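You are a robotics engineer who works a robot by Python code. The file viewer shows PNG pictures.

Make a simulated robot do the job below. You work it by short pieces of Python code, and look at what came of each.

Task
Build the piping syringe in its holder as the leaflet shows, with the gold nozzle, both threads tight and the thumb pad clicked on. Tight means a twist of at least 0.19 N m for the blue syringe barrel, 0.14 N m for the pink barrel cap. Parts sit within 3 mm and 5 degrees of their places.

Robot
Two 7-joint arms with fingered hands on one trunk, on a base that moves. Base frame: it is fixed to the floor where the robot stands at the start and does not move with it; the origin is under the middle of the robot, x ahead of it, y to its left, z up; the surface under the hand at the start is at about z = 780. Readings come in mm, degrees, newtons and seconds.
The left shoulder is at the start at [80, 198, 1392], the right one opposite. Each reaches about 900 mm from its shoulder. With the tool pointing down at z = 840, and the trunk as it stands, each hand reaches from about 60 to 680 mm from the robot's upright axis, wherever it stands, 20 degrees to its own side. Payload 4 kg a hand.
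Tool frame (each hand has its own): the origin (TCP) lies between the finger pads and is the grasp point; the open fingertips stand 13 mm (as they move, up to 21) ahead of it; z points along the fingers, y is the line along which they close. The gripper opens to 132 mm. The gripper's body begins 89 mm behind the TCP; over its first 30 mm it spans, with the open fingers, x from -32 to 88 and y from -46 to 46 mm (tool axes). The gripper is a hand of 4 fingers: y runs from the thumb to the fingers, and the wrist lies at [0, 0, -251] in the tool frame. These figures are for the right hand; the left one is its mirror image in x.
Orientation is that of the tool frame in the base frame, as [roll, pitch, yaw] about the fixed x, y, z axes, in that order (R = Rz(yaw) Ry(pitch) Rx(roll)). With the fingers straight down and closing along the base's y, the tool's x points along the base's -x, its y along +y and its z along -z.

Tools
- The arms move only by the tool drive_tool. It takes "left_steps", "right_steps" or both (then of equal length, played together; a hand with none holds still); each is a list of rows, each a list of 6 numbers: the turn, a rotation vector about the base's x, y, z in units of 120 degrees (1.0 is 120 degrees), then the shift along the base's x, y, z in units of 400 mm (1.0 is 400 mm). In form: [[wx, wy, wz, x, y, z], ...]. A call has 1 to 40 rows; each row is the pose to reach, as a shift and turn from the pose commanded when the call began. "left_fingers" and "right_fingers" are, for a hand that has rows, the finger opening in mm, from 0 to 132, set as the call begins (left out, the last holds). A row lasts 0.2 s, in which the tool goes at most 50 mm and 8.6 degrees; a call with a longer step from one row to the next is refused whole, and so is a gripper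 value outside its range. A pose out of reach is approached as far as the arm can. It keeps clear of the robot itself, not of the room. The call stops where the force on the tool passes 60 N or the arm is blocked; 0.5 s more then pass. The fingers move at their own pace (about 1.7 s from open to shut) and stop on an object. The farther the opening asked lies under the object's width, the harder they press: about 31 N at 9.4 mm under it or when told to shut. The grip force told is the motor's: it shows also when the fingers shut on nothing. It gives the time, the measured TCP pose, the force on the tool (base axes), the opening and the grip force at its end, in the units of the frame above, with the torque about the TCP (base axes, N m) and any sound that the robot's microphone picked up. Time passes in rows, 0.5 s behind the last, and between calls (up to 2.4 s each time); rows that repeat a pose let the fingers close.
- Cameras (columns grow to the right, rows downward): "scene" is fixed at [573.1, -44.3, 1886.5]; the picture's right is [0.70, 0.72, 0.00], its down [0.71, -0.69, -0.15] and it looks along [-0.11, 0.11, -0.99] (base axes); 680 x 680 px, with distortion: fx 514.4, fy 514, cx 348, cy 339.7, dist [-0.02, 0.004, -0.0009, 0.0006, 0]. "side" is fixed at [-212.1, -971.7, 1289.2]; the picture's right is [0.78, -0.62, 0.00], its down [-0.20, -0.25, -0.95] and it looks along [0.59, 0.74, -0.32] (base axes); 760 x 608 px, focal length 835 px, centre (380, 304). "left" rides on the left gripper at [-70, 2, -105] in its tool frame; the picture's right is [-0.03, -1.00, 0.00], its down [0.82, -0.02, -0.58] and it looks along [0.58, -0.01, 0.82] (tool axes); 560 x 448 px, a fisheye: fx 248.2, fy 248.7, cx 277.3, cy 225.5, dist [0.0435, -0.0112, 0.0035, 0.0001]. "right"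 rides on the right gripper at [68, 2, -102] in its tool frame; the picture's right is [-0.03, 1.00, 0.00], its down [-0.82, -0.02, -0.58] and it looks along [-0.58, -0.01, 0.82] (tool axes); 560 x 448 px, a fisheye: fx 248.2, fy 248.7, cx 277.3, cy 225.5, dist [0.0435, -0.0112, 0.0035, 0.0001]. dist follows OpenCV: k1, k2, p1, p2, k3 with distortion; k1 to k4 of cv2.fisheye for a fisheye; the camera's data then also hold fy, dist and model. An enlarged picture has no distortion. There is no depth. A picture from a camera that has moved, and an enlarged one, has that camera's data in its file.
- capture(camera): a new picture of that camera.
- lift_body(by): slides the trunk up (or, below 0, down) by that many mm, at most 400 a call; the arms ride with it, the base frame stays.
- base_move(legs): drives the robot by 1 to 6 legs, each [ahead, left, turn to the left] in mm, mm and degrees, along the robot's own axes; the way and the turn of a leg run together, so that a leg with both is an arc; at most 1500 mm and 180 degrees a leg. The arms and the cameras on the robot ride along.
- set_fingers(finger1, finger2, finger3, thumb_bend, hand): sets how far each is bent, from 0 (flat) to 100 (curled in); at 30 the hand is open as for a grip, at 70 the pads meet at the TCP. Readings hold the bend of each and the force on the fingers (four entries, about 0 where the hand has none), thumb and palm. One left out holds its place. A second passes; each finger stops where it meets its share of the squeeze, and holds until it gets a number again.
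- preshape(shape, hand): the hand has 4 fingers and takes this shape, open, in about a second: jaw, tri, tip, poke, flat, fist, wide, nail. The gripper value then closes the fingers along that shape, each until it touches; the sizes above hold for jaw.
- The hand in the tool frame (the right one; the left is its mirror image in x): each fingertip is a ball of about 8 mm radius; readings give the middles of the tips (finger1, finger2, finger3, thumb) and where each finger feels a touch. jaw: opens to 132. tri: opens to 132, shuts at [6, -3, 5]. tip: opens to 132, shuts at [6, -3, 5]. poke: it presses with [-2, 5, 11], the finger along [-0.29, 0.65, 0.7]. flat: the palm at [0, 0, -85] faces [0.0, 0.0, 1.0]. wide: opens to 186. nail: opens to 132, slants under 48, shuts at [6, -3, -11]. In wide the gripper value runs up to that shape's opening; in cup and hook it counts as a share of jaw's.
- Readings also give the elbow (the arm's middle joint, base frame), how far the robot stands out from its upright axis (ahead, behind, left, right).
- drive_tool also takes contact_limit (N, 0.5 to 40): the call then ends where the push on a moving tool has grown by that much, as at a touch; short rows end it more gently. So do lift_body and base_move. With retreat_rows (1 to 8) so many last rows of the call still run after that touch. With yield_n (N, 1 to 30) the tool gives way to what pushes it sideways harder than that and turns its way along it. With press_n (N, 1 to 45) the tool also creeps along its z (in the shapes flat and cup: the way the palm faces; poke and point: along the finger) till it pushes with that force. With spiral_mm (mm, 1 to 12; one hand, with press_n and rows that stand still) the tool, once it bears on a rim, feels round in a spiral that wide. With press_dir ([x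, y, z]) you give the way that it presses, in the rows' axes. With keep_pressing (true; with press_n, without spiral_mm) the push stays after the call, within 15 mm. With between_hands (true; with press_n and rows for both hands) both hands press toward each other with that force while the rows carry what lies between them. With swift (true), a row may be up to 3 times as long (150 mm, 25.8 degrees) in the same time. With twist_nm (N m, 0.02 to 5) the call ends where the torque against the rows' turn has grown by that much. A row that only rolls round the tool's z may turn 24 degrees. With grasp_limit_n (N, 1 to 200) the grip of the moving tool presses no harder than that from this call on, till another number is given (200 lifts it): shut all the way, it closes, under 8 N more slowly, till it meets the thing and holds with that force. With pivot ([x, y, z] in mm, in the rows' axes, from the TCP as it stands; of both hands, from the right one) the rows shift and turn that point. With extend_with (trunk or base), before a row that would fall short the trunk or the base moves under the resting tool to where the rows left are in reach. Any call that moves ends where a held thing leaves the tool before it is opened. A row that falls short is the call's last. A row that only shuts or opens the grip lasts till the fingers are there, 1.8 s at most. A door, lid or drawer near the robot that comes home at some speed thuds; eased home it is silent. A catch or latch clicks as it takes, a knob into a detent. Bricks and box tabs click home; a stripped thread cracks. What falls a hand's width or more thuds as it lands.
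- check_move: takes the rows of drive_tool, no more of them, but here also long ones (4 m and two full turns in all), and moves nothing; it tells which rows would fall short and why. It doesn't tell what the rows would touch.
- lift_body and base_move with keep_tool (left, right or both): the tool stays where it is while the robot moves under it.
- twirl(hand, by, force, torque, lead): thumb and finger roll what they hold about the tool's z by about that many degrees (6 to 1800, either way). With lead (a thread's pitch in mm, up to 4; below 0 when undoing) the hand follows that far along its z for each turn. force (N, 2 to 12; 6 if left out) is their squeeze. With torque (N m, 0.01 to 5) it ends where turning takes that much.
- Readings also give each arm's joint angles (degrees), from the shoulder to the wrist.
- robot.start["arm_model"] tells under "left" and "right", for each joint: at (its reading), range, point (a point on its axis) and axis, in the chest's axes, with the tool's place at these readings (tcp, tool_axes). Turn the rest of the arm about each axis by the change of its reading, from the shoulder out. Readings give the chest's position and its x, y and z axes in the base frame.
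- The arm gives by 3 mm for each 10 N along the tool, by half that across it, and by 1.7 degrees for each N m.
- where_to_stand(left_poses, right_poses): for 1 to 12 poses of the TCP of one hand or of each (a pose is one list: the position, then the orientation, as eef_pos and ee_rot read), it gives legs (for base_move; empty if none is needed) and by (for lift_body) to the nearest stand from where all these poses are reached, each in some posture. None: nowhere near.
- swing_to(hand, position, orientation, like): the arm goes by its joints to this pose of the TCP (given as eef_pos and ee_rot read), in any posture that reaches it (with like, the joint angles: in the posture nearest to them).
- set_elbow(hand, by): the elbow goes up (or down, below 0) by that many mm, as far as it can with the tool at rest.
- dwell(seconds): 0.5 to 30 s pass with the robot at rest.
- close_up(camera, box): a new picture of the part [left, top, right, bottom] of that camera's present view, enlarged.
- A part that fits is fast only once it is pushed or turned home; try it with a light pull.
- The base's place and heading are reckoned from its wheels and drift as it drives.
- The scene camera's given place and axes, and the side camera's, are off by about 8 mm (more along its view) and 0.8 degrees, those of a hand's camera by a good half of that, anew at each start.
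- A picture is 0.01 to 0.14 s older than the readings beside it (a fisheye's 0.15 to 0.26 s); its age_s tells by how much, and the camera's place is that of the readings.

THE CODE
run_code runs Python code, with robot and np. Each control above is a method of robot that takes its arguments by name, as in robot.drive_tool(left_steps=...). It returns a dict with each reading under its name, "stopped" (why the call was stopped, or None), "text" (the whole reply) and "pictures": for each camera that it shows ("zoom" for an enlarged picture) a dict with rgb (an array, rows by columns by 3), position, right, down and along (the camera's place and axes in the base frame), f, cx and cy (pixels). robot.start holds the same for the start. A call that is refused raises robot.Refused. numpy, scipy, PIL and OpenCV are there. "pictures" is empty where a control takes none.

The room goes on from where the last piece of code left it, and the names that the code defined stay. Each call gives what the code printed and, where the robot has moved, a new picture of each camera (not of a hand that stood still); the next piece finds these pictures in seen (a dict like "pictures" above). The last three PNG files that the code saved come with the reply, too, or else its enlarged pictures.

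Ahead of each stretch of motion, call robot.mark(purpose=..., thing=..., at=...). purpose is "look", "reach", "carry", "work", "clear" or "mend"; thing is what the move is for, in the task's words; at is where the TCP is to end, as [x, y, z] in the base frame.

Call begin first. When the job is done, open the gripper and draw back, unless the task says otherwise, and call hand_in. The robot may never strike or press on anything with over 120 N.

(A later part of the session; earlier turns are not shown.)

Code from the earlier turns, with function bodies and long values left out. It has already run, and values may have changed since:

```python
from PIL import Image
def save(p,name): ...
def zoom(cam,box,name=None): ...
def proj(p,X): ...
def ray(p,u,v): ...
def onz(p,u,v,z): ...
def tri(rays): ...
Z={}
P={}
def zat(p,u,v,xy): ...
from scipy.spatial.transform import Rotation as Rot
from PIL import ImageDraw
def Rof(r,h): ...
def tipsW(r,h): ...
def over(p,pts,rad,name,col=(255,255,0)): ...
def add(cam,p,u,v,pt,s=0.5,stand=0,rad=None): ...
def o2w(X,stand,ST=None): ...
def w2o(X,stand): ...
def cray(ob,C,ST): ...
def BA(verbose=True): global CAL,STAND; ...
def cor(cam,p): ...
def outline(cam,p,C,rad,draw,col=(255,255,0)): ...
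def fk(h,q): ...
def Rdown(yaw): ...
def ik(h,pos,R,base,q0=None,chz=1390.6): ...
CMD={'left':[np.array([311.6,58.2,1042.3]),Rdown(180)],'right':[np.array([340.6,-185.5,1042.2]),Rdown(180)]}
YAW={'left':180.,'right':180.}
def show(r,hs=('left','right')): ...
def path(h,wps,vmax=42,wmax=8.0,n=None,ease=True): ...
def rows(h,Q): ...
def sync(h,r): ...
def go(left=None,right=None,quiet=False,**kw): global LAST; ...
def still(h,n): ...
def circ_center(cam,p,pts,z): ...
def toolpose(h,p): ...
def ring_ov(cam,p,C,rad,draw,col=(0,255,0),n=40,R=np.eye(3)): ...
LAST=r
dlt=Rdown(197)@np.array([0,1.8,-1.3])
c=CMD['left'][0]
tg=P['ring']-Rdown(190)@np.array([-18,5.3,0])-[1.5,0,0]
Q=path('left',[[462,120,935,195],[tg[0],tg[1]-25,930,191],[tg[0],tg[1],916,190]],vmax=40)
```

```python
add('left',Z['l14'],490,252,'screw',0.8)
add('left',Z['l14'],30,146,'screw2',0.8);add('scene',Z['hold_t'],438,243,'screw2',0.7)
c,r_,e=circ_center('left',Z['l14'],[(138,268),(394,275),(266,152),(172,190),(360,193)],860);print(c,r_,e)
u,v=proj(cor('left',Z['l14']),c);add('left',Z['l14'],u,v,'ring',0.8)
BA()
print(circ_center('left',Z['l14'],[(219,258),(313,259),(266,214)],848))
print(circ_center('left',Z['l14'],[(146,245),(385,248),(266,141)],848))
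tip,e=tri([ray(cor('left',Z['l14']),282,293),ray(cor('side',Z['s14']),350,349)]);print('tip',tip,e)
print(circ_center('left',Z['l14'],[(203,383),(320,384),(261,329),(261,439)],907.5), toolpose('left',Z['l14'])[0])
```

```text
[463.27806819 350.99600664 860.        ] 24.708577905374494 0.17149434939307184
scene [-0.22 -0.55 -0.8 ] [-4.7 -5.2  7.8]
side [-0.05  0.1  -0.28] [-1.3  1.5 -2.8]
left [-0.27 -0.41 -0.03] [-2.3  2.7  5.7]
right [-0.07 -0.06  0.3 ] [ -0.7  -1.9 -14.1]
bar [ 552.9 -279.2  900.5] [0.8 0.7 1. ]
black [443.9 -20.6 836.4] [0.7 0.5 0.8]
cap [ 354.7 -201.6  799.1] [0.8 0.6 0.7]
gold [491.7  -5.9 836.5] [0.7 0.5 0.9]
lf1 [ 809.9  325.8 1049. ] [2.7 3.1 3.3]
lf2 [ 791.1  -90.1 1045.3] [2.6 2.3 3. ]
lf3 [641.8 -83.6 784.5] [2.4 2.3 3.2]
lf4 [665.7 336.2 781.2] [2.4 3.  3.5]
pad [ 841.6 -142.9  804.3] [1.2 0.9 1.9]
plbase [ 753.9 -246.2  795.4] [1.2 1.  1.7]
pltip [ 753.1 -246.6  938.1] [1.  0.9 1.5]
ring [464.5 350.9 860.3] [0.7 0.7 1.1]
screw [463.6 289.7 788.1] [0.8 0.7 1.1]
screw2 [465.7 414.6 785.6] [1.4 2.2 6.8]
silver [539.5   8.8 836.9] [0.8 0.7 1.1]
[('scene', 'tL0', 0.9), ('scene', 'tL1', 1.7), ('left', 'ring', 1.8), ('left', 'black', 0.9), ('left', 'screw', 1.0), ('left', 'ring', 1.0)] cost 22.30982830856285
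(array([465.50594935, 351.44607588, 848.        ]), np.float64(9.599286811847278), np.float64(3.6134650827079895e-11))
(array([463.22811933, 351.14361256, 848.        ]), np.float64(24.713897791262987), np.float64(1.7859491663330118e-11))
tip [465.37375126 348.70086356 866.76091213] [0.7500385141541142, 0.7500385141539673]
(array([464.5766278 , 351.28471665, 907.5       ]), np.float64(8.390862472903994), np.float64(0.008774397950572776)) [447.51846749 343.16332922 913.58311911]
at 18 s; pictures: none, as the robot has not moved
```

```python
robot.mark(purpose='carry',thing='gold nozzle',at=[447,344.5,873])
c=CMD['left'][0]+[-0.5,1.0,0]
Q=np.array([np.r_[c+[0,0,-dz],190] for dz in(5,13,22,30,35)])
r=go(left=Q,quiet=True);print(r['left_eef_pos'],r['left_force'])
c=CMD['left'][0]
Q=np.array([np.r_[c+[0,0,-dz],190] for dz in np.arange(1.5,10,1.5)])
r=go(left=Q,contact_limit=2)
Z['l15']=zoom('left',[195,75,365,245],'a.png')
Z['s15']=zoom('side',[160,215,286,316],'b.png')
```

```text
[447.6, 344.5, 879.3] [0.9, -0.2, -0.3]
t 21.7 stopped None
left [446.5, 343.1, 870.3] [-180.0, 0.1, -170.0] F [0.0, 0.2, 0.4] M [0.01, 0.03, -0.02] w 22.4 g 2.6
  tips [[-18.3, 25.1, 6.8], [17.4, 26.5, 5.1], [18.2, -26.4, 5.2], [-18.0, -12.8, 7.5]] ff [2.6, 0.0, 0.0, 0.1, 2.3, 0.1] q [21.7, -16.4, 55.3, 57.8, 139.7, 118.9, -142.0]
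  >> left_touch: [[-19.0, 19.7, 8.2], -, -, [-17.4, -6.0, 7.1]]
  >> left joints allow a turn about the tool's z of: [30.0, -320.0]
at 22 s; pictures: scene, left, side, a.png, b.png
```

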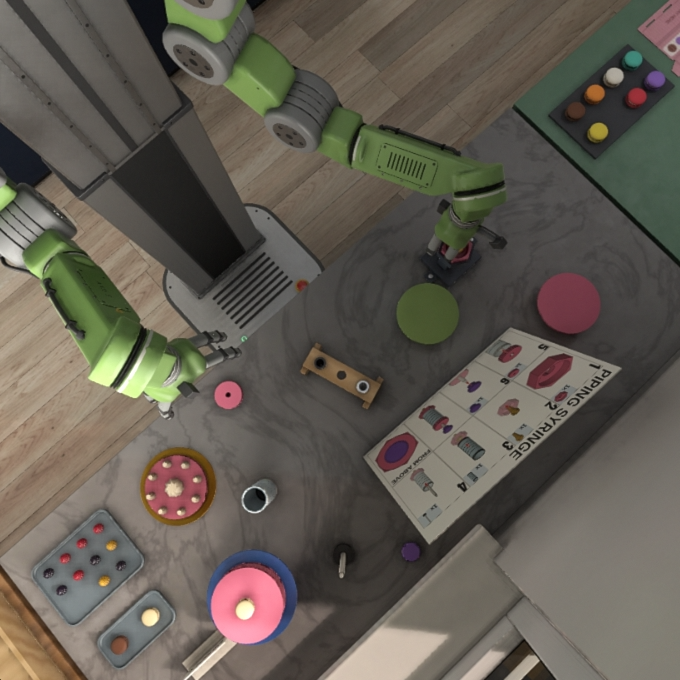

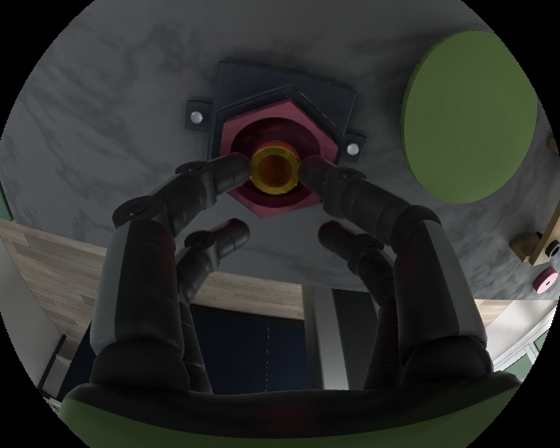

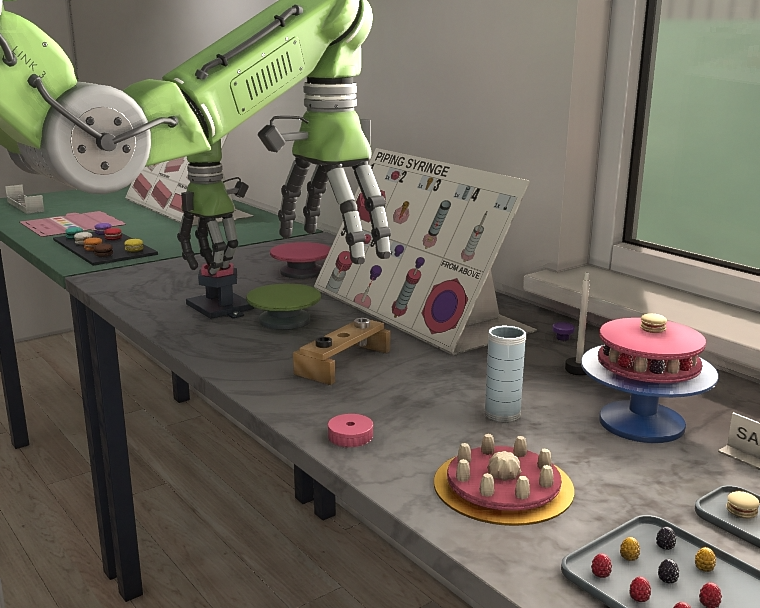

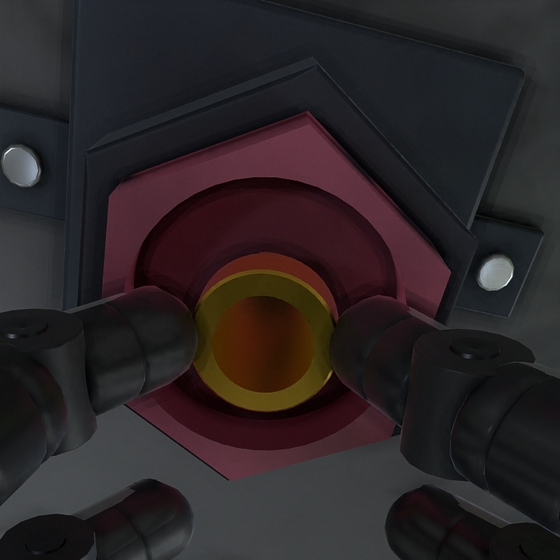

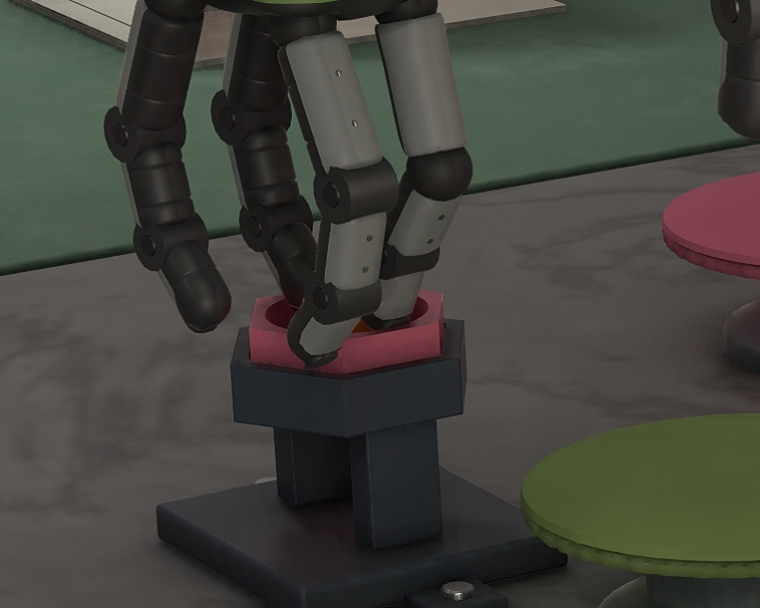

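```python
b=LAST['left_bend'];print(b)
robot.mark(purpose='clear',thing='gold nozzle',at=[447,344,872])
r=robot.set_fingers(finger1=b[0]-2,thumb_bend=b[3]-2,hand='left');LAST=r;show(r,['left'])
Z['l16']=zoom('left',[195,75,365,245],'a.png')
```

```text
[59.0, 59.0, 59.0, 69.0]
t 23.0 stopped None
left [446.2, 343.2, 871.2] [179.9, 0.2, -170.0] F [0.6, -1.2, 2.9] M [0.04, -0.04, 0.03] w 26.9 g 2.3
  tips [[-18.3, 27.5, 6.4], [17.4, 26.5, 5.1], [18.2, -26.4, 5.2], [-17.2, -13.4, 7.3]] ff [2.0, 0.1, 0.1, 0.0, 2.3, 0.0] q [21.7, -16.5, 55.4, 57.9, 139.7, 119.0, -142.1]
  >> left_mean force: [-0.24, -0.28, 1.6]
  >> left_touch: [[-22.8, 30.8, 12.7], -, -, [-12.9, -17.8, 13.7]]
  >> right_mean force: [0.05, -0.03, 0.0]
at 23 s; pictures: scene, left, side, a.png
```

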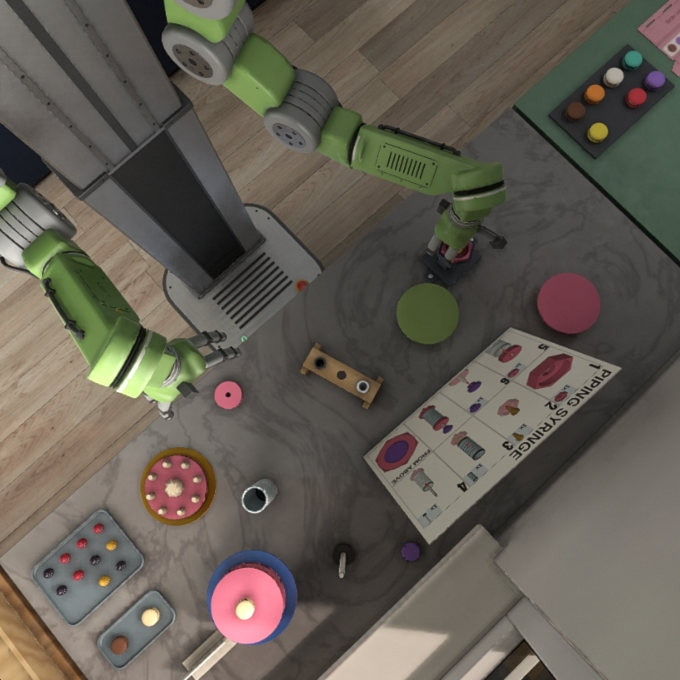

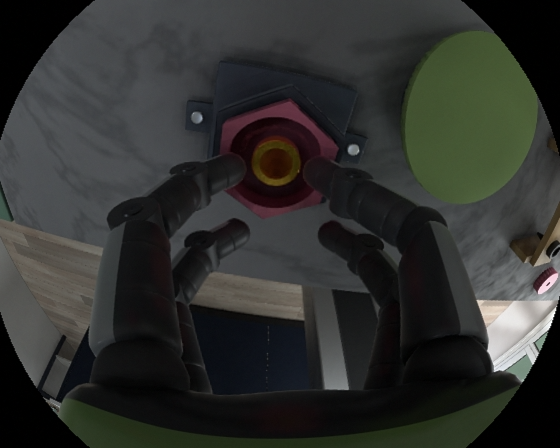

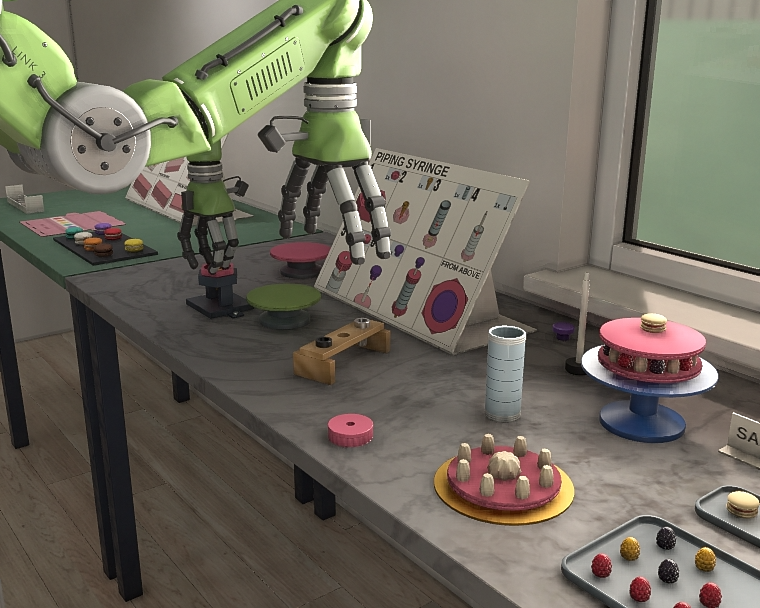

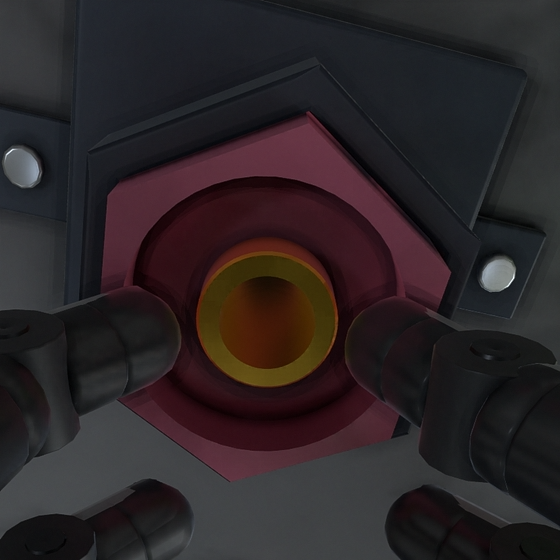

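```python
def reach(h,pos,base,chz,yaw=None):
    az=np.degrees(np.arctan2(pos[1]-base[1]-(198 if h=='left' else -198),pos[0]-base[0]-80))
    q,e,pts=ik(h,pos,Rdown(180+az if yaw is None else yaw),base,chz=chz);return q,e,pts
for d in (250,300,350,400,450,500,550):
    out=[]
    for z in np.arange(1160,1000,-5):
        q,e,_=reach('right',[80+d,-198,z],(0,0,0),1390.6)
        if e<0.5: out=[z,q.round(0)];break
    print(d,out)
for base in [(190,140,0),(210,110,0),(230,90,0)]:
  print(base)
  for n,pos in [('hold',[464.5,351,950]),('holdhi',[464.5,351,1118]),('cap',[355,-201,798]),('pl',[735,-246,925]),('pad',[841.6,-143,804])]:
    for chz in (1390.6,1420):
        q,e,pts=reach('right',pos,base,chz);print(n,chz,q.round(0),round(e,1),pts[2].round(0),pts[3].round(0))
```

```text
250 [np.int64(1050), array([  0., -65.,  95.,  88., 108., 162.,  18.])]
300 [np.int64(1050), array([  0., -51.,  95.,  74., 106., 164.,  16.])]
350 [np.int64(1060), array([  0., -36.,  95.,  59., 106., 164.,  16.])]
400 [np.int64(1080), array([  0., -20.,  94.,  45., 106., 164.,  16.])]
450 [np.int64(1130), array([  0.,  -1.,  94.,  24., 106., 164.,  16.])]
500 [np.int64(1160), array([  0.,  19.,  82.,  17., 106., 164.,  16.])]
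550 [np.int64(1160), array([  0.,  36.,  58.,  25., 106., 164.,  16.])]
(190, 140, 0)
hold 1390.6 [-65.  -2.  54.  55. 129. 136.  39.] 0.0 [ 268.  -62. 1223.] [ 335.   78. 1148.]
hold 1420 [-65.  -1.  50.  54. 134. 129.  44.] 0.0 [ 269.  -61. 1252.] [ 334.   75. 1170.]
holdhi 1390.6 [-65.  -1.  90.  29. 106. 164.  16.] 0.0 [ 270.  -59. 1223.] [ 342.   92. 1258.]
holdhi 1420 [-65.  -2.  82.  38. 106. 164.  16.] 0.0 [ 268.  -63. 1252.] [ 342.   92. 1258.]
cap 1390.6 [ 60. -60.  53.  87. 151.  96.  60.] 0.0 [ 197.   68. 1306.] [ 206.   53. 1135.]
cap 1420 [ 60. -57.  51.  82. 153.  91.  63.] 0.0 [ 199.   64. 1328.] [ 210.   47. 1158.]
pl 1390.6 [ 22.  13.  42.  46. 136. 125.  46.] 0.0 [ 305.  -71. 1227.] [ 451. -131. 1159.]
pl 1420 [ 22.  14.  38.  44. 140. 118.  50.] 0.0 [ 307.  -72. 1257.] [ 450. -130. 1182.]
pad 1390.6 [  9.  59. -12.  19. 159.  76.  69.] 17.0 [ 414.  -79. 1305.] [ 560. -101. 1218.]
pad 1420 [  9.  57. -12.  19. 160.  71.  70.] 29.7 [ 410.  -78. 1329.] [ 552. -100. 1235.]
(210, 110, 0)
hold 1390.6 [-68.   4.  50.  52. 130. 134.  40.] 0.0 [ 295.  -77. 1223.] [ 353.   69. 1154.]
hold 1420 [-68.   4.  47.  50. 135. 127.  45.] 0.0 [ 295.  -76. 1253.] [ 352.   66. 1175.]
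holdhi 1390.6 [-68.   6.  83.  29. 106. 164.  16.] 0.0 [ 297.  -72. 1224.] [ 359.   85. 1258.]
holdhi 1420 [-68.   5.  75.  39. 106. 164.  16.] 0.0 [ 296.  -75. 1253.] [ 359.   85. 1258.]
cap 1390.6 [ 61. -66.  52.  92. 152.  93.  62.] 0.0 [ 215.   46. 1322.] [ 212.   51. 1151.]
cap 1420 [ 61. -63.  51.  86. 155.  87.  64.] 0.0 [ 217.   43. 1344.] [ 216.   44. 1172.]
pl 1390.6 [ 20.   4.  47.  51. 134. 128.  44.] 0.0 [ 302.  -91. 1223.] [ 447. -143. 1147.]
pl 1420 [ 20.   5.  44.  49. 138. 121.  48.] 0.0 [ 304.  -92. 1253.] [ 446. -143. 1170.]
pad 1390.6 [  6.  58. -11.  19. 158.  78.  68.] 0.5 [ 432. -102. 1301.] [ 578. -116. 1213.]
pad 1420 [  6.  56. -12.  19. 160.  73.  70.] 13.4 [ 429. -101. 1327.] [ 572. -116. 1232.]
(230, 90, 0)
hold 1390.6 [-71.   7.  48.  50. 131. 132.  41.] 0.0 [ 317.  -88. 1224.] [ 368.   63. 1158.]
hold 1420 [-71.   8.  45.  48. 136. 126.  46.] 0.0 [ 318.  -86. 1254.] [ 367.   60. 1180.]
holdhi 1390.6 [-71.  10.  79.  29. 106. 164.  16.] 0.0 [ 320.  -80. 1225.] [ 373.   80. 1258.]
holdhi 1420 [-71.   9.  71.  39. 106. 163.  16.] 0.0 [ 319.  -83. 1254.] [ 373.   79. 1258.]
cap 1390.6 [ 65. -66.  43. 100. 153.  92.  62.] 0.0 [ 245.   31. 1322.] [ 232.   60. 1154.]
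cap 1420 [ 65. -66.  47.  90. 155.  85.  65.] 0.0 [ 245.   31. 1352.] [ 236.   50. 1181.]
pl 1390.6 [ 18.  -3.  52.  55. 133. 130.  43.] 0.0 [ 302. -105. 1223.] [ 445. -151. 1140.]
pl 1420 [ 18.  -2.  48.  53. 137. 123.  47.] 0.0 [ 304. -105. 1252.] [ 443. -151. 1162.]
pad 1390.6 [  4.  36.  11.  28. 153.  90.  63.] 0.0 [ 409. -114. 1255.] [ 556. -124. 1167.]
pad 1420 [  4.  49.  -5.  21. 158.  77.  68.] 0.1 [ 437. -116. 1310.] [ 579. -125. 1214.]
at 23 s; pictures: none, as the robot has not moved
```

```python
robot.mark(purpose='clear',thing='gold nozzle',at=[447,344,900])
c=CMD['left'][0]
r=go(left=np.array([np.r_[c+[0,0,dz],190] for dz in(4,14,32)]),quiet=True)
print(r['left_eef_pos'],r['left_force'],r['left_finger forces'])
robot.mark(purpose='reach',thing='blue syringe barrel',at=[553,-279,935])
QL=path('left',[[415,362,965,210],[170,445,1032,298]],n=16)
QR=path('right',[[490,-252,1005,255],[552,-279,937,290]],n=16)
print(np.abs(np.diff(np.c_[QL[:,3],QR[:,3]],axis=0)).max(0))
print(robot.check_move(left_steps=rows('left',QL),right_steps=rows('right',QR))['text'])
r=go(left=QL,right=QR,left_fingers=120,right_fingers=62)
Z['r20']=zoom('right',[190,70,370,250],'a.png')
Z['t20']=zoom('scene',[400,200,510,310],'b.png')
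Z['s20']=zoom('side',[430,265,580,385],'c.png')
```

```text
[445.3, 344.3, 883.4] [1.4, 0.5, -0.6] [0.1, 0.1, 0.0, 0.0, 0.0, 0.0]
[7.47404844 7.61245675]
left hand would fall short: row 10, 11, 12, 13, 14, 15, 16 (row 10: the arm would meet the robot's body; short by 8.0 mm and 3.0 degrees; another posture of the arm reaches the last pose; with extend_with the robot looks for a place from which the rows are in reach)
left fingertips at the last pose, as now bent (base frame): [[134.0, 445.0, 1005.0], [155.0, 415.0, 1006.0], [201.0, 440.0, 1006.0], [174.0, 466.0, 1005.0]]
right fingertips at the last pose, as now bent (base frame): [[488.0, -322.0, 932.0], [476.0, -288.0, 932.0], [615.0, -237.0, 932.0], [627.0, -271.0, 932.0]]
t 27.1 stopped stopped in row 11 (left hand): the arm was blocked (arm near the robot's body); the commanded pose is now the measured one
left [302.7, 404.8, 994.8] [-179.5, 0.4, -101.9] F [-0.3, 0.0, -0.6] M [-0.01, -0.01, -0.01] w 120.3 g 0.0
  tips [[-17.5, 67.6, 6.0], [18.7, 68.4, 5.4], [18.2, -68.8, 5.3], [-19.3, -68.1, 4.7]] ff [0.1, 0.0, 0.0, 0.1, 0.1, 0.0] q [43.2, -39.5, 71.4, 86.0, 108.7, 161.1, -126.6]
right [483.3, -249.4, 1008.0] [179.7, -0.4, -108.6] F [0.4, 0.7, 0.8] M [-0.01, -0.02, 0.0] w 62.3 g 0.1
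  tips [[17.6, 39.6, 5.1], [-17.8, 39.6, 4.7], [-17.9, -38.9, 4.2], [17.3, -39.8, 5.7]] ff [0.0, 0.0, 0.0, 0.0, 0.1, 0.0] q [7.1, -21.9, 88.1, 42.2, 126.1, 139.6, -42.2]
  >> left hand out of reach, approached as far as the arm can: row 10 (row 10: the arm would meet the robot's body; short by 9.0 mm and 3.0 degrees)
  >> left joints allow a turn about the tool's z of: [0.0, -300.0]
  >> right joints allow a turn about the tool's z of: [230.0, -130.0]
  >> stops so far: 1
  >> stopped in row 11 (left hand): the arm was blocked (arm near the robot's body); the commanded pose is now the measured one
at 27 s; pictures: scene, right, left, side, a.png, b.png, c.png
```

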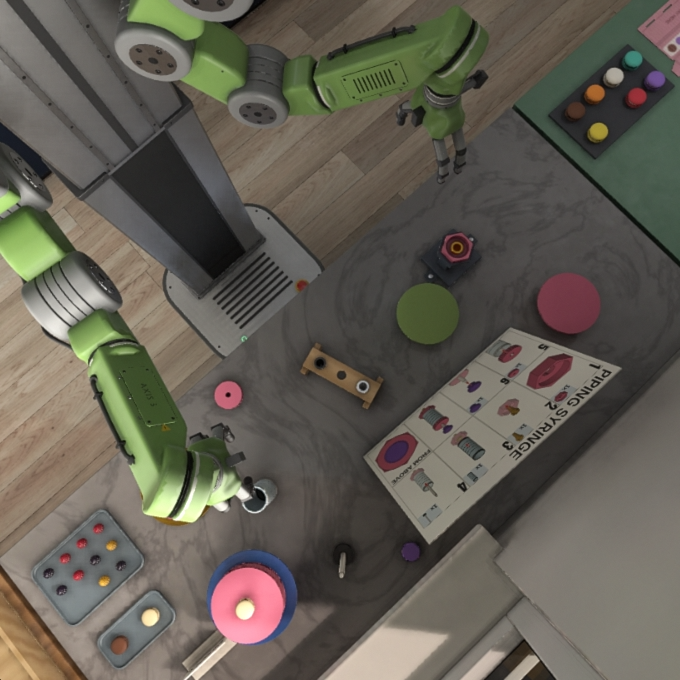

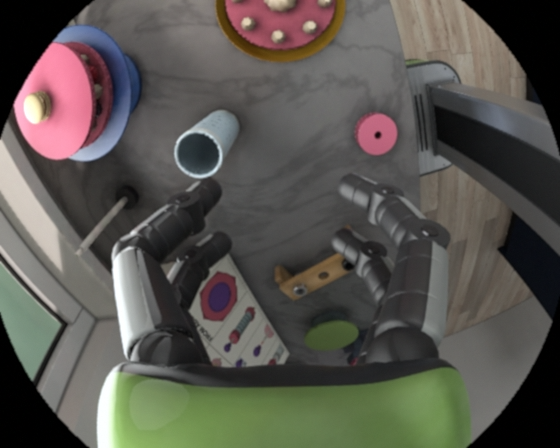

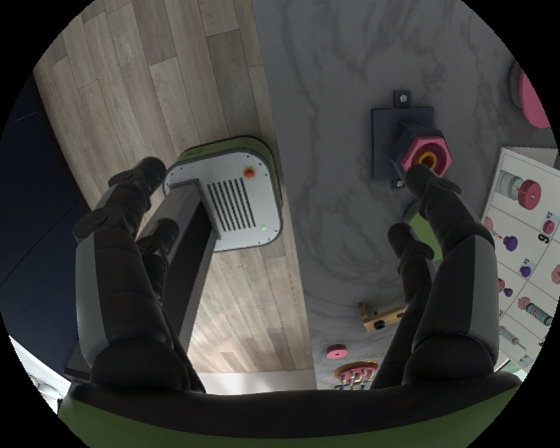

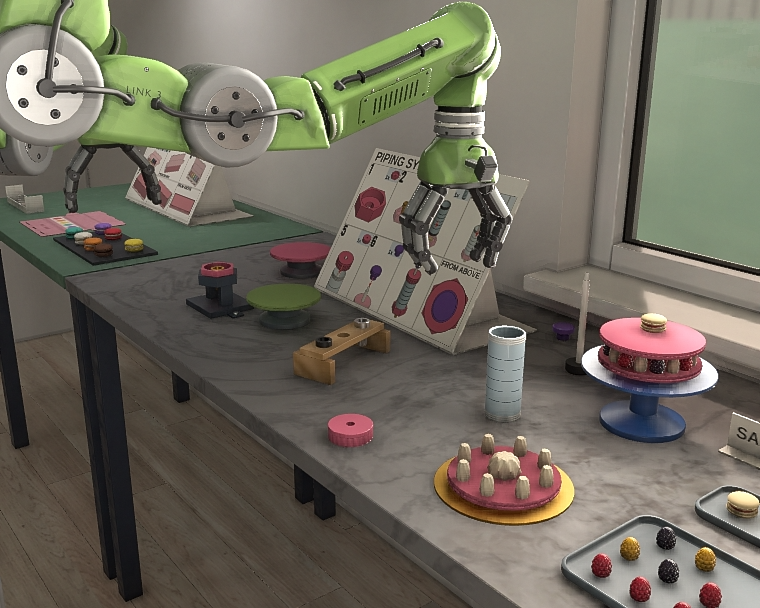

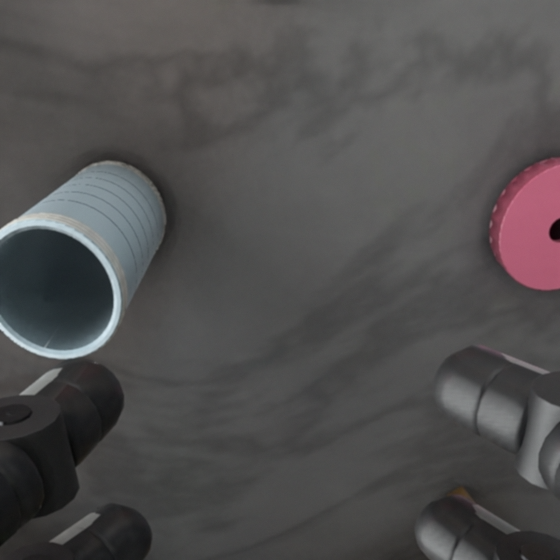

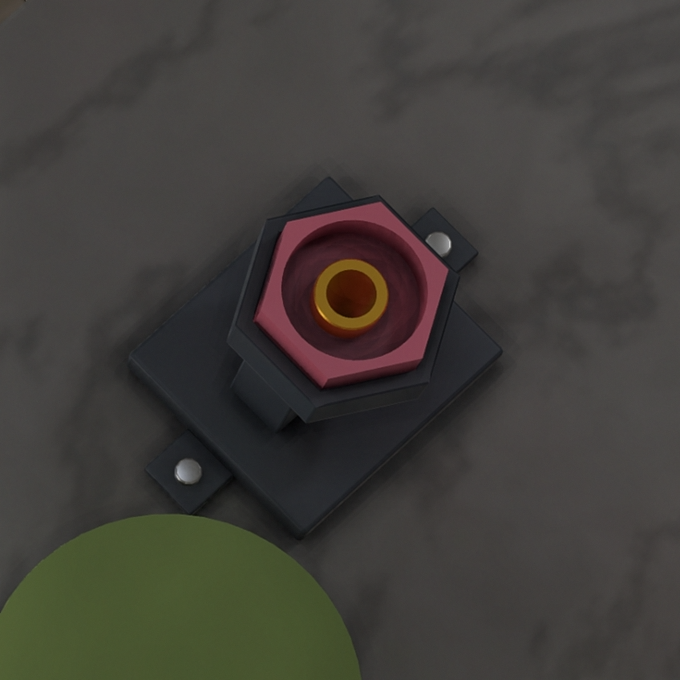

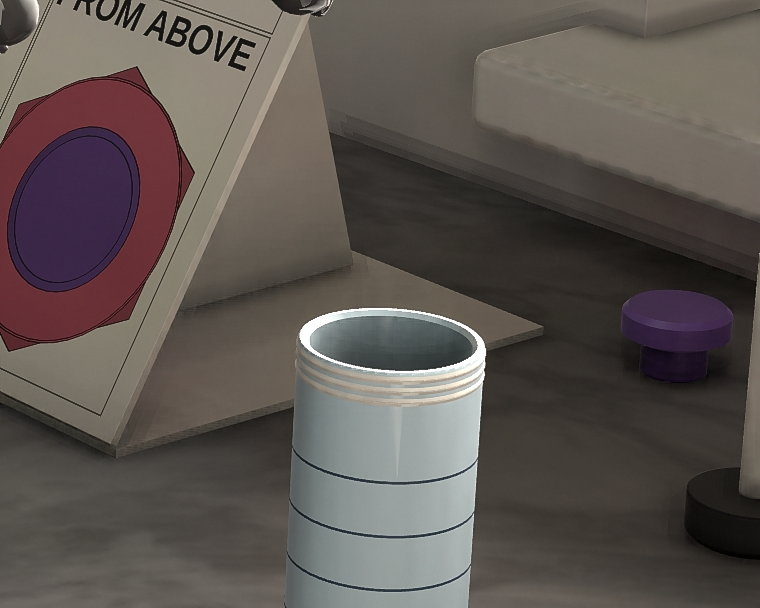

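```python
sync('left',LAST);sync('right',LAST)
CMD['left'][1]=Rof(LAST,'left');CMD['right'][1]=Rof(LAST,'right')
def chk(h,wps):
    Q=path(h,wps,vmax=150,wmax=30,ease=False)
    t=robot.check_move(**{h+'_steps':rows(h,Q)})['text'];return t.split('\n')[0][:170]
for base in [(0,170),(40,150),(60,170),(80,200),(60,120),(100,230)]:
    p=np.array([355-base[0],-202-base[1]])
    print(base,chk('right',[[p[0]+40,p[1],900,200],[p[0],p[1],797,180]]))
for wp in [[300,520,1030,280],[260,560,1030,280],[330,500,1030,280],[340,470,1030,280]]:
    print(wp,chk('left',[wp]))
```

```text
(0, 170) every row is in reach
(40, 150) every row is in reach
(60, 170) every row is in reach
(80, 200) every row is in reach
(60, 120) every row is in reach
(100, 230) every row is in reach
[300, 520, 1030, 280] every row is in reach
[260, 560, 1030, 280] every row is in reach
[330, 500, 1030, 280] every row is in reach
[340, 470, 1030, 280] every row is in reach
at 27 s; pictures: scene, side
```

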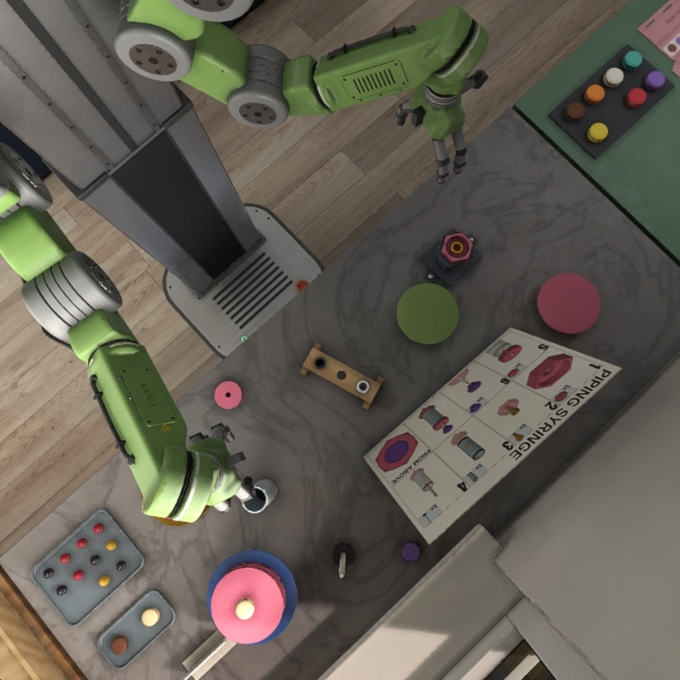

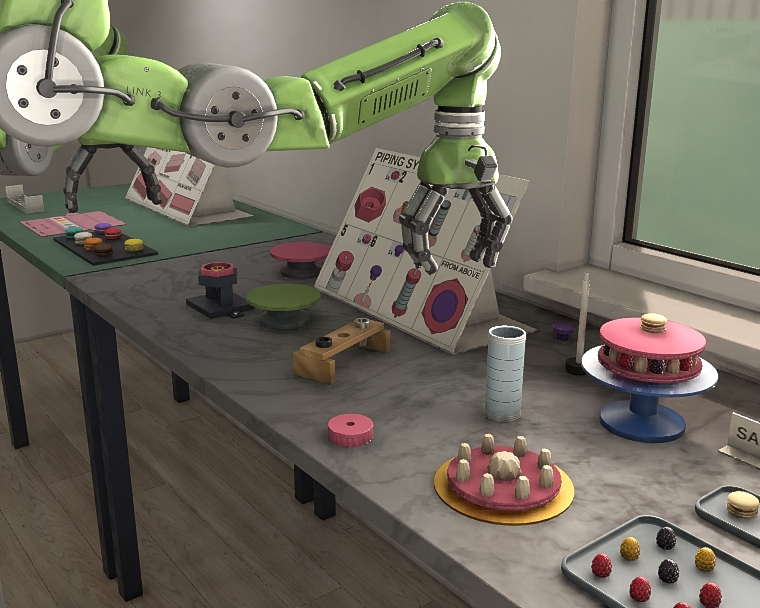

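```python
for base in [(100,120),(100,160),(115,130),(130,130),(130,170),(150,150),(150,200),(170,200)]:
    p=np.array([355-base[0],-202-base[1]])
    print(base,'cap:',chk('right',[[p[0]+50,p[1],880,200],[p[0],p[1],797,180]])[:110])
    p=np.array([736-base[0],-240-base[1]])
    print('    pl:',chk('right',[[p[0]-30,p[1],990,200],[p[0],p[1],965,180],[p[0],p[1],922,180]])[:110], np.hypot(p[0]-80,p[1]+198).round(0))
    p=np.array([464.5-base[0],351-base[1]])
    print('    holder dist',np.hypot(p[0]-80,p[1]+198).round(0))
```

```text
(100, 120) cap: every row is in reach
    pl: every row is in reach 579.0
    holder dist 515.0
(100, 160) cap: every row is in reach
    pl: every row is in reach 592.0
    holder dist 482.0
(115, 130) cap: every row is in reach
    pl: every row is in reach 568.0
    holder dist 498.0
(130, 130) cap: right hand would fall short: row 3 (row 3: the arm would meet the robot's body; short by 5.0 mm and 1.0 degree
    pl: every row is in reach 553.0
    holder dist 490.0
(130, 170) cap: every row is in reach
    pl: every row is in reach 567.0
    holder dist 457.0
(150, 150) cap: every row is in reach
    pl: every row is in reach 541.0
    holder dist 463.0
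(150, 200) cap: every row is in reach
    pl: every row is in reach 561.0
    holder dist 420.0
(170, 200) cap: every row is in reach
    pl: every row is in reach 543.0
    holder dist 410.0
at 27 s; pictures: scene, side
```

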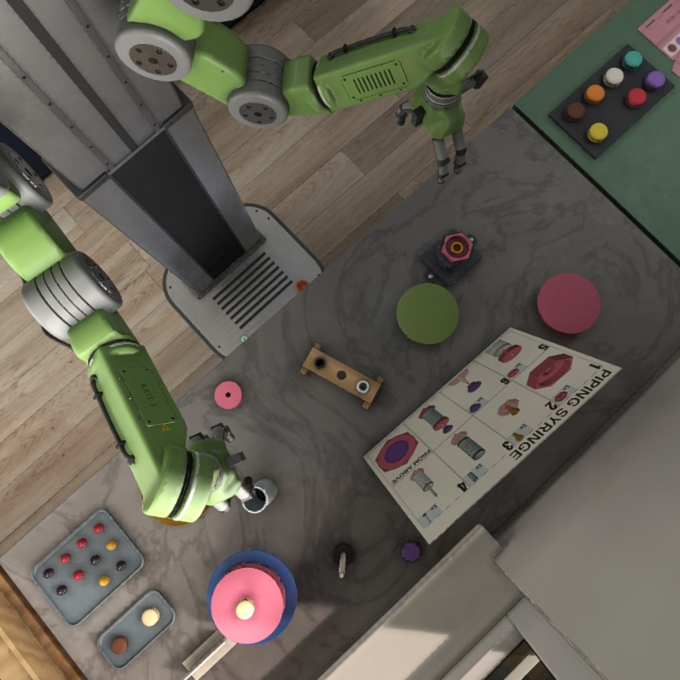

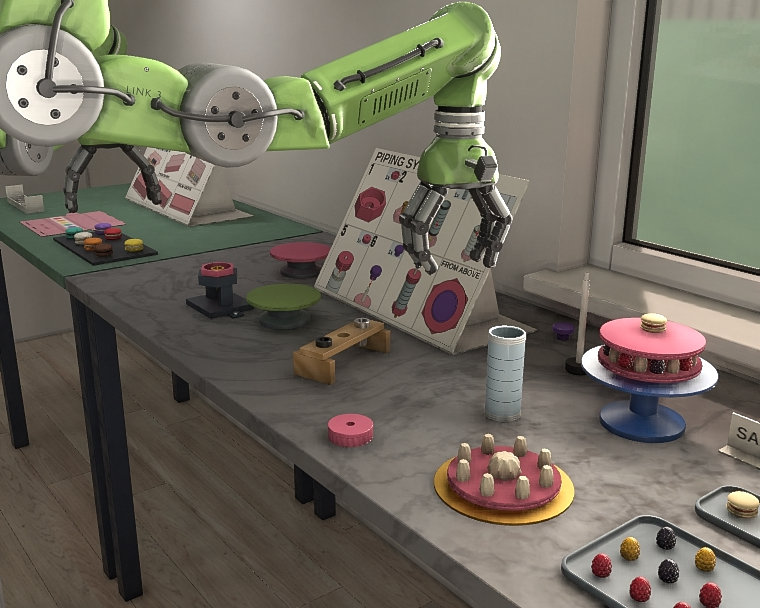

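```python
def rowsR(h,p1,R1,n):
    p0,R0=CMD[h];rv=Rot.from_matrix(R1@R0.T).as_rotvec()
    w=np.ones(n);w[0]=.55;w[-1]=.25;w[-2]=.65;u=np.cumsum(w)/w.sum()
    return [[float(x) for x in np.r_[np.degrees(rv)*a/120,(np.array(p1)-p0)*a/400]] for a in u]
RL=Rdown(282)@Rot.from_euler('y',15,degrees=True).as_matrix();print(RL[:,2])
pl=np.array([305,432,1025.])
QR=path('right',[[540,-274,965,283],[552.5,-279,932,290]],n=7)
a=dict(left_steps=rowsR('left',pl,RL,7),right_steps=rows('right',QR))
t=robot.check_move(**a)['text'];print(t)
if 'fall short' not in t:
    robot.mark(purpose='reach',thing='blue syringe barrel',at=[553,-279,932])
    r=robot.drive_tool(**a);LAST=r;show(r)
    CMD['left']=[pl,RL];CMD['right']=[QR[-1,:3].copy(),Rdown(290)];YAW['right']=290.
    Z['r21']=zoom('right',[190,70,370,250],'a.png')
    Z['s21']=zoom('side',[430,265,580,385],'b.png')
```

```text
[ 0.05381151 -0.25316323 -0.96592583]
left hand would fall short: row 6, 7 (row 6: joint 3, 6 at its end (1 is at the shoulder); short by 5.0 mm and 3.0 degrees; no clear posture reaches the last pose from here; it does with the base -71.0 mm ahead and 71.0 to the left; it does with the tool turned by [3.0, -14.0, 4.0] degrees about the base axes; with extend_with the robot looks for a place from which the rows are in reach)
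left fingertips at the last pose, as now bent (base frame): [[235.0, 432.0, 1014.0], [242.0, 399.0, 1025.0], [375.0, 427.0, 1025.0], [368.0, 462.0, 1015.0]]
right fingertips at the last pose, as now bent (base frame): [[521.0, -308.0, 927.0], [508.0, -274.0, 927.0], [582.0, -248.0, 927.0], [594.0, -282.0, 927.0]]
at 27 s; pictures: scene, side
```

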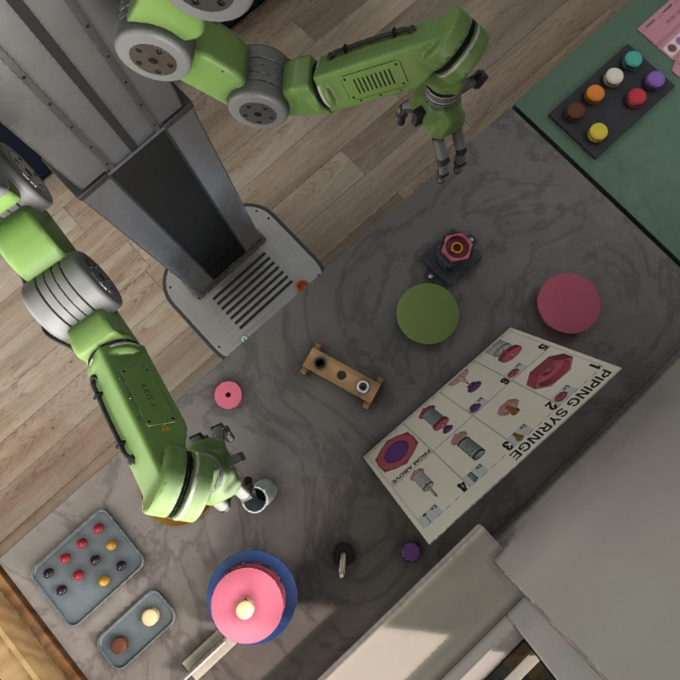

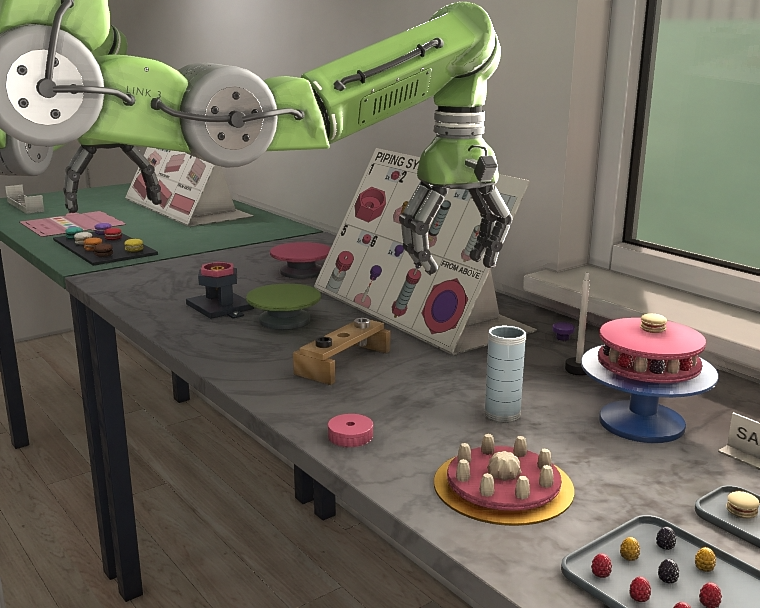

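```python
for pl,tilt,lean in [([305,435,1000.],14,0),([320,435,1000.],14,-6),([320,440,985.],15,0),([330,440,1000.],12,-8)]:
    RL=Rot.from_euler('y',lean,degrees=True).as_matrix()@Rdown(278)@Rot.from_euler('y',tilt,degrees=True).as_matrix()
    pl=np.array(pl)
    a=dict(left_steps=rowsR('left',pl,RL,7),right_steps=rows('right',QR))
    t=robot.check_move(**a)['text'];print(pl,t[:120])
    if 'fall short' not in t: break
if 'fall short' not in t:
    robot.mark(purpose='reach',thing='blue syringe barrel',at=[553,-279,932])
    r=robot.drive_tool(**a);LAST=r;show(r)
    CMD['left']=[pl,RL];CMD['right']=[QR[-1,:3].copy(),Rdown(290)];YAW['right']=290.
    Z['r21']=zoom('right',[190,70,370,250],'a.png')
    Z['s21']=zoom('side',[430,265,580,385],'b.png')
```

```text
[ 305.  435. 1000.] every row is in reach
left fingertips at the last pose, as now bent (base frame): [[235.0, 440.0, 990.0], [240.0, 406.0,
t 29.6 stopped None
left [304.9, 431.9, 999.7] [179.9, -14.1, -82.0] F [-0.3, 0.3, -1.1] M [0.03, 0.02, 0.01] w 120.3 g 0.1
  tips [[-17.5, 67.6, 6.0], [18.7, 68.4, 5.4], [18.2, -68.8, 5.3], [-19.3, -68.1, 4.7]] ff [0.0, 0.1, 0.1, 0.0, 0.0, 0.1] q [54.1, -33.6, 87.5, 54.8, 115.9, 165.0, -116.7]
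right [551.2, -278.3, 932.5] [180.0, 0.3, -70.3] F [-0.4, 0.1, 0.8] M [0.02, 0.0, 0.01] w 62.4 g 0.0
  tips [[17.6, 39.6, 5.1], [-17.8, 39.6, 4.7], [-17.9, -38.9, 4.2], [17.3, -39.8, 5.7]] ff [0.0, 0.1, 0.0, 0.0, 0.0, 0.0] q [9.9, 0.6, 63.9, 32.6, 139.4, 119.9, -70.5]
  >> left joints allow a turn about the tool's z of: [60.0, -280.0]
  >> right joints allow a turn about the tool's z of: [260.0, -110.0]
  >> stops so far: 1
at 30 s; pictures: scene, right, left, side, a.png, b.png
```

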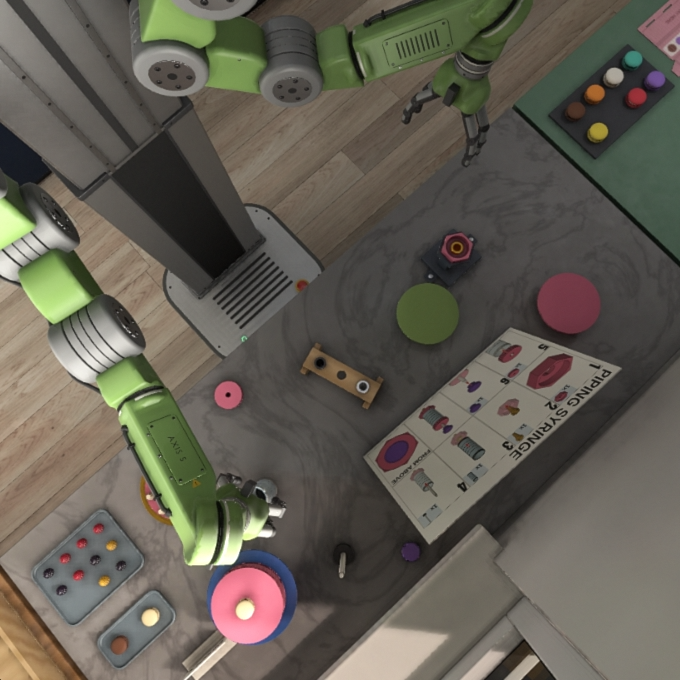

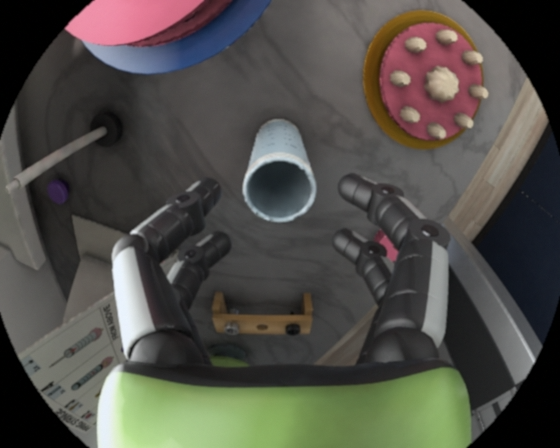

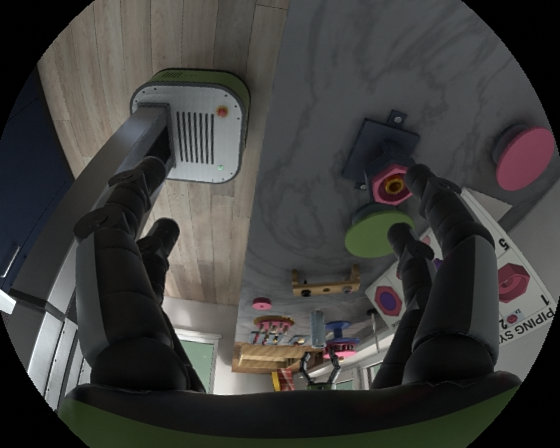

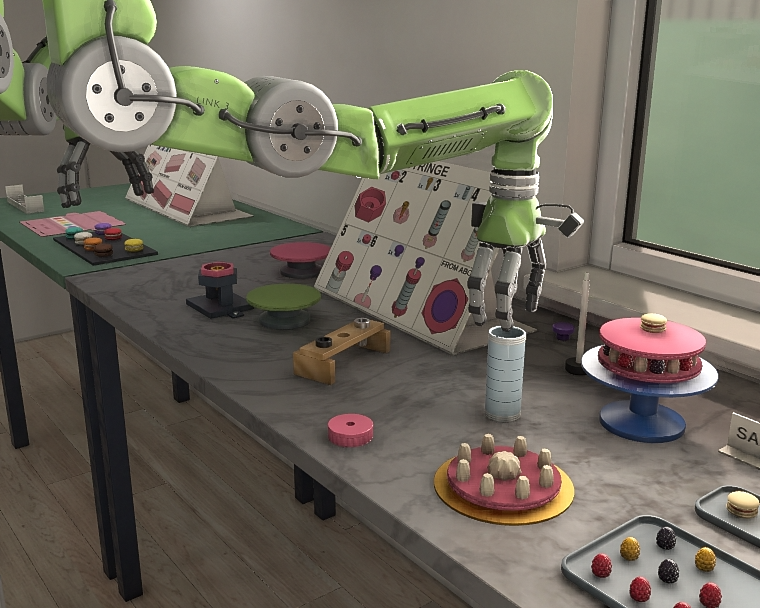

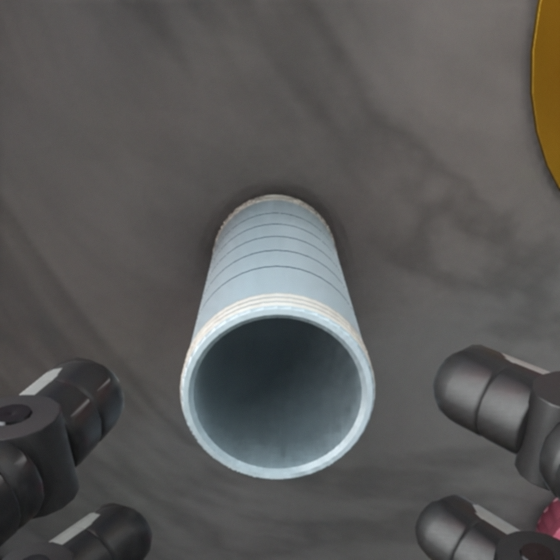

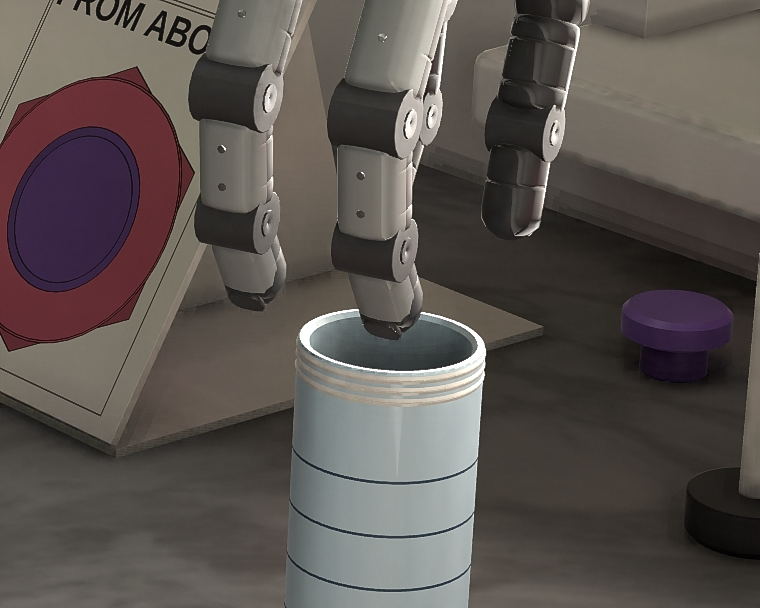

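```python
p=Z['r21'];t,R=toolpose('right',p)
pts=[(191,392),(362,394),(277,315),(277,467)]
c,r_,e=circ_center('right',p,pts,900.5);print(c,r_,e,R.T@(c-t),t)
c2,r2,e=circ_center('right',p,[(180,392),(375,394),(277,479)],899.8);print(c2,r2)
u,v=proj(cor('right',p),c);add('right',p,u,v,'bar',0.7)
Z['r22']=zoom('right',[0,100,130,215],'a.png')
print(Rot.from_matrix(R).as_euler('xyz',degrees=True))
```

```text
[ 549.8172004  -280.32118228  900.5       ] 21.119669982302863 0.11264991362915566 [ 2.62061809  0.91935642 32.78592734] [ 549.86629936 -277.66960839  933.29628992]
[ 549.24454326 -279.39485598  899.8       ] 24.35503781843463
[179.95282435   0.25018925 -70.15453481]
at 30 s; pictures: a.png
```

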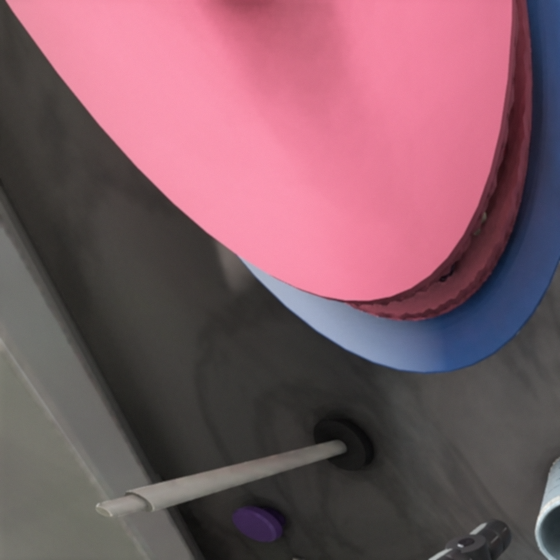

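```python
im=Image.fromarray(Z['s21']['rgb']);d=ImageDraw.Draw(im)
for X in tipsW(LAST,'right'): outline('side',Z['s21'],X,7.9,d)
ring_ov('side',Z['s21'],P['bar'],24.3,d);im.save('a.png')
im=Image.fromarray(Z['r21']['rgb']);d=ImageDraw.Draw(im)
t,R=toolpose('right',Z['r21'])
for X in t+np.array([[18,39.3,5],[-18,39.3,5],[-18,-39.3,5],[18,-39.3,5]])@R.T: outline('right',Z['r21'],X,7.9,d)
ring_ov('right',Z['r21'],c,21.1,d);ring_ov('right',Z['r21'],c-[0,0,118],24.3,d,(255,0,0));im.save('b.png')
```

```text
at 30 s; pictures: a.png, b.png
```

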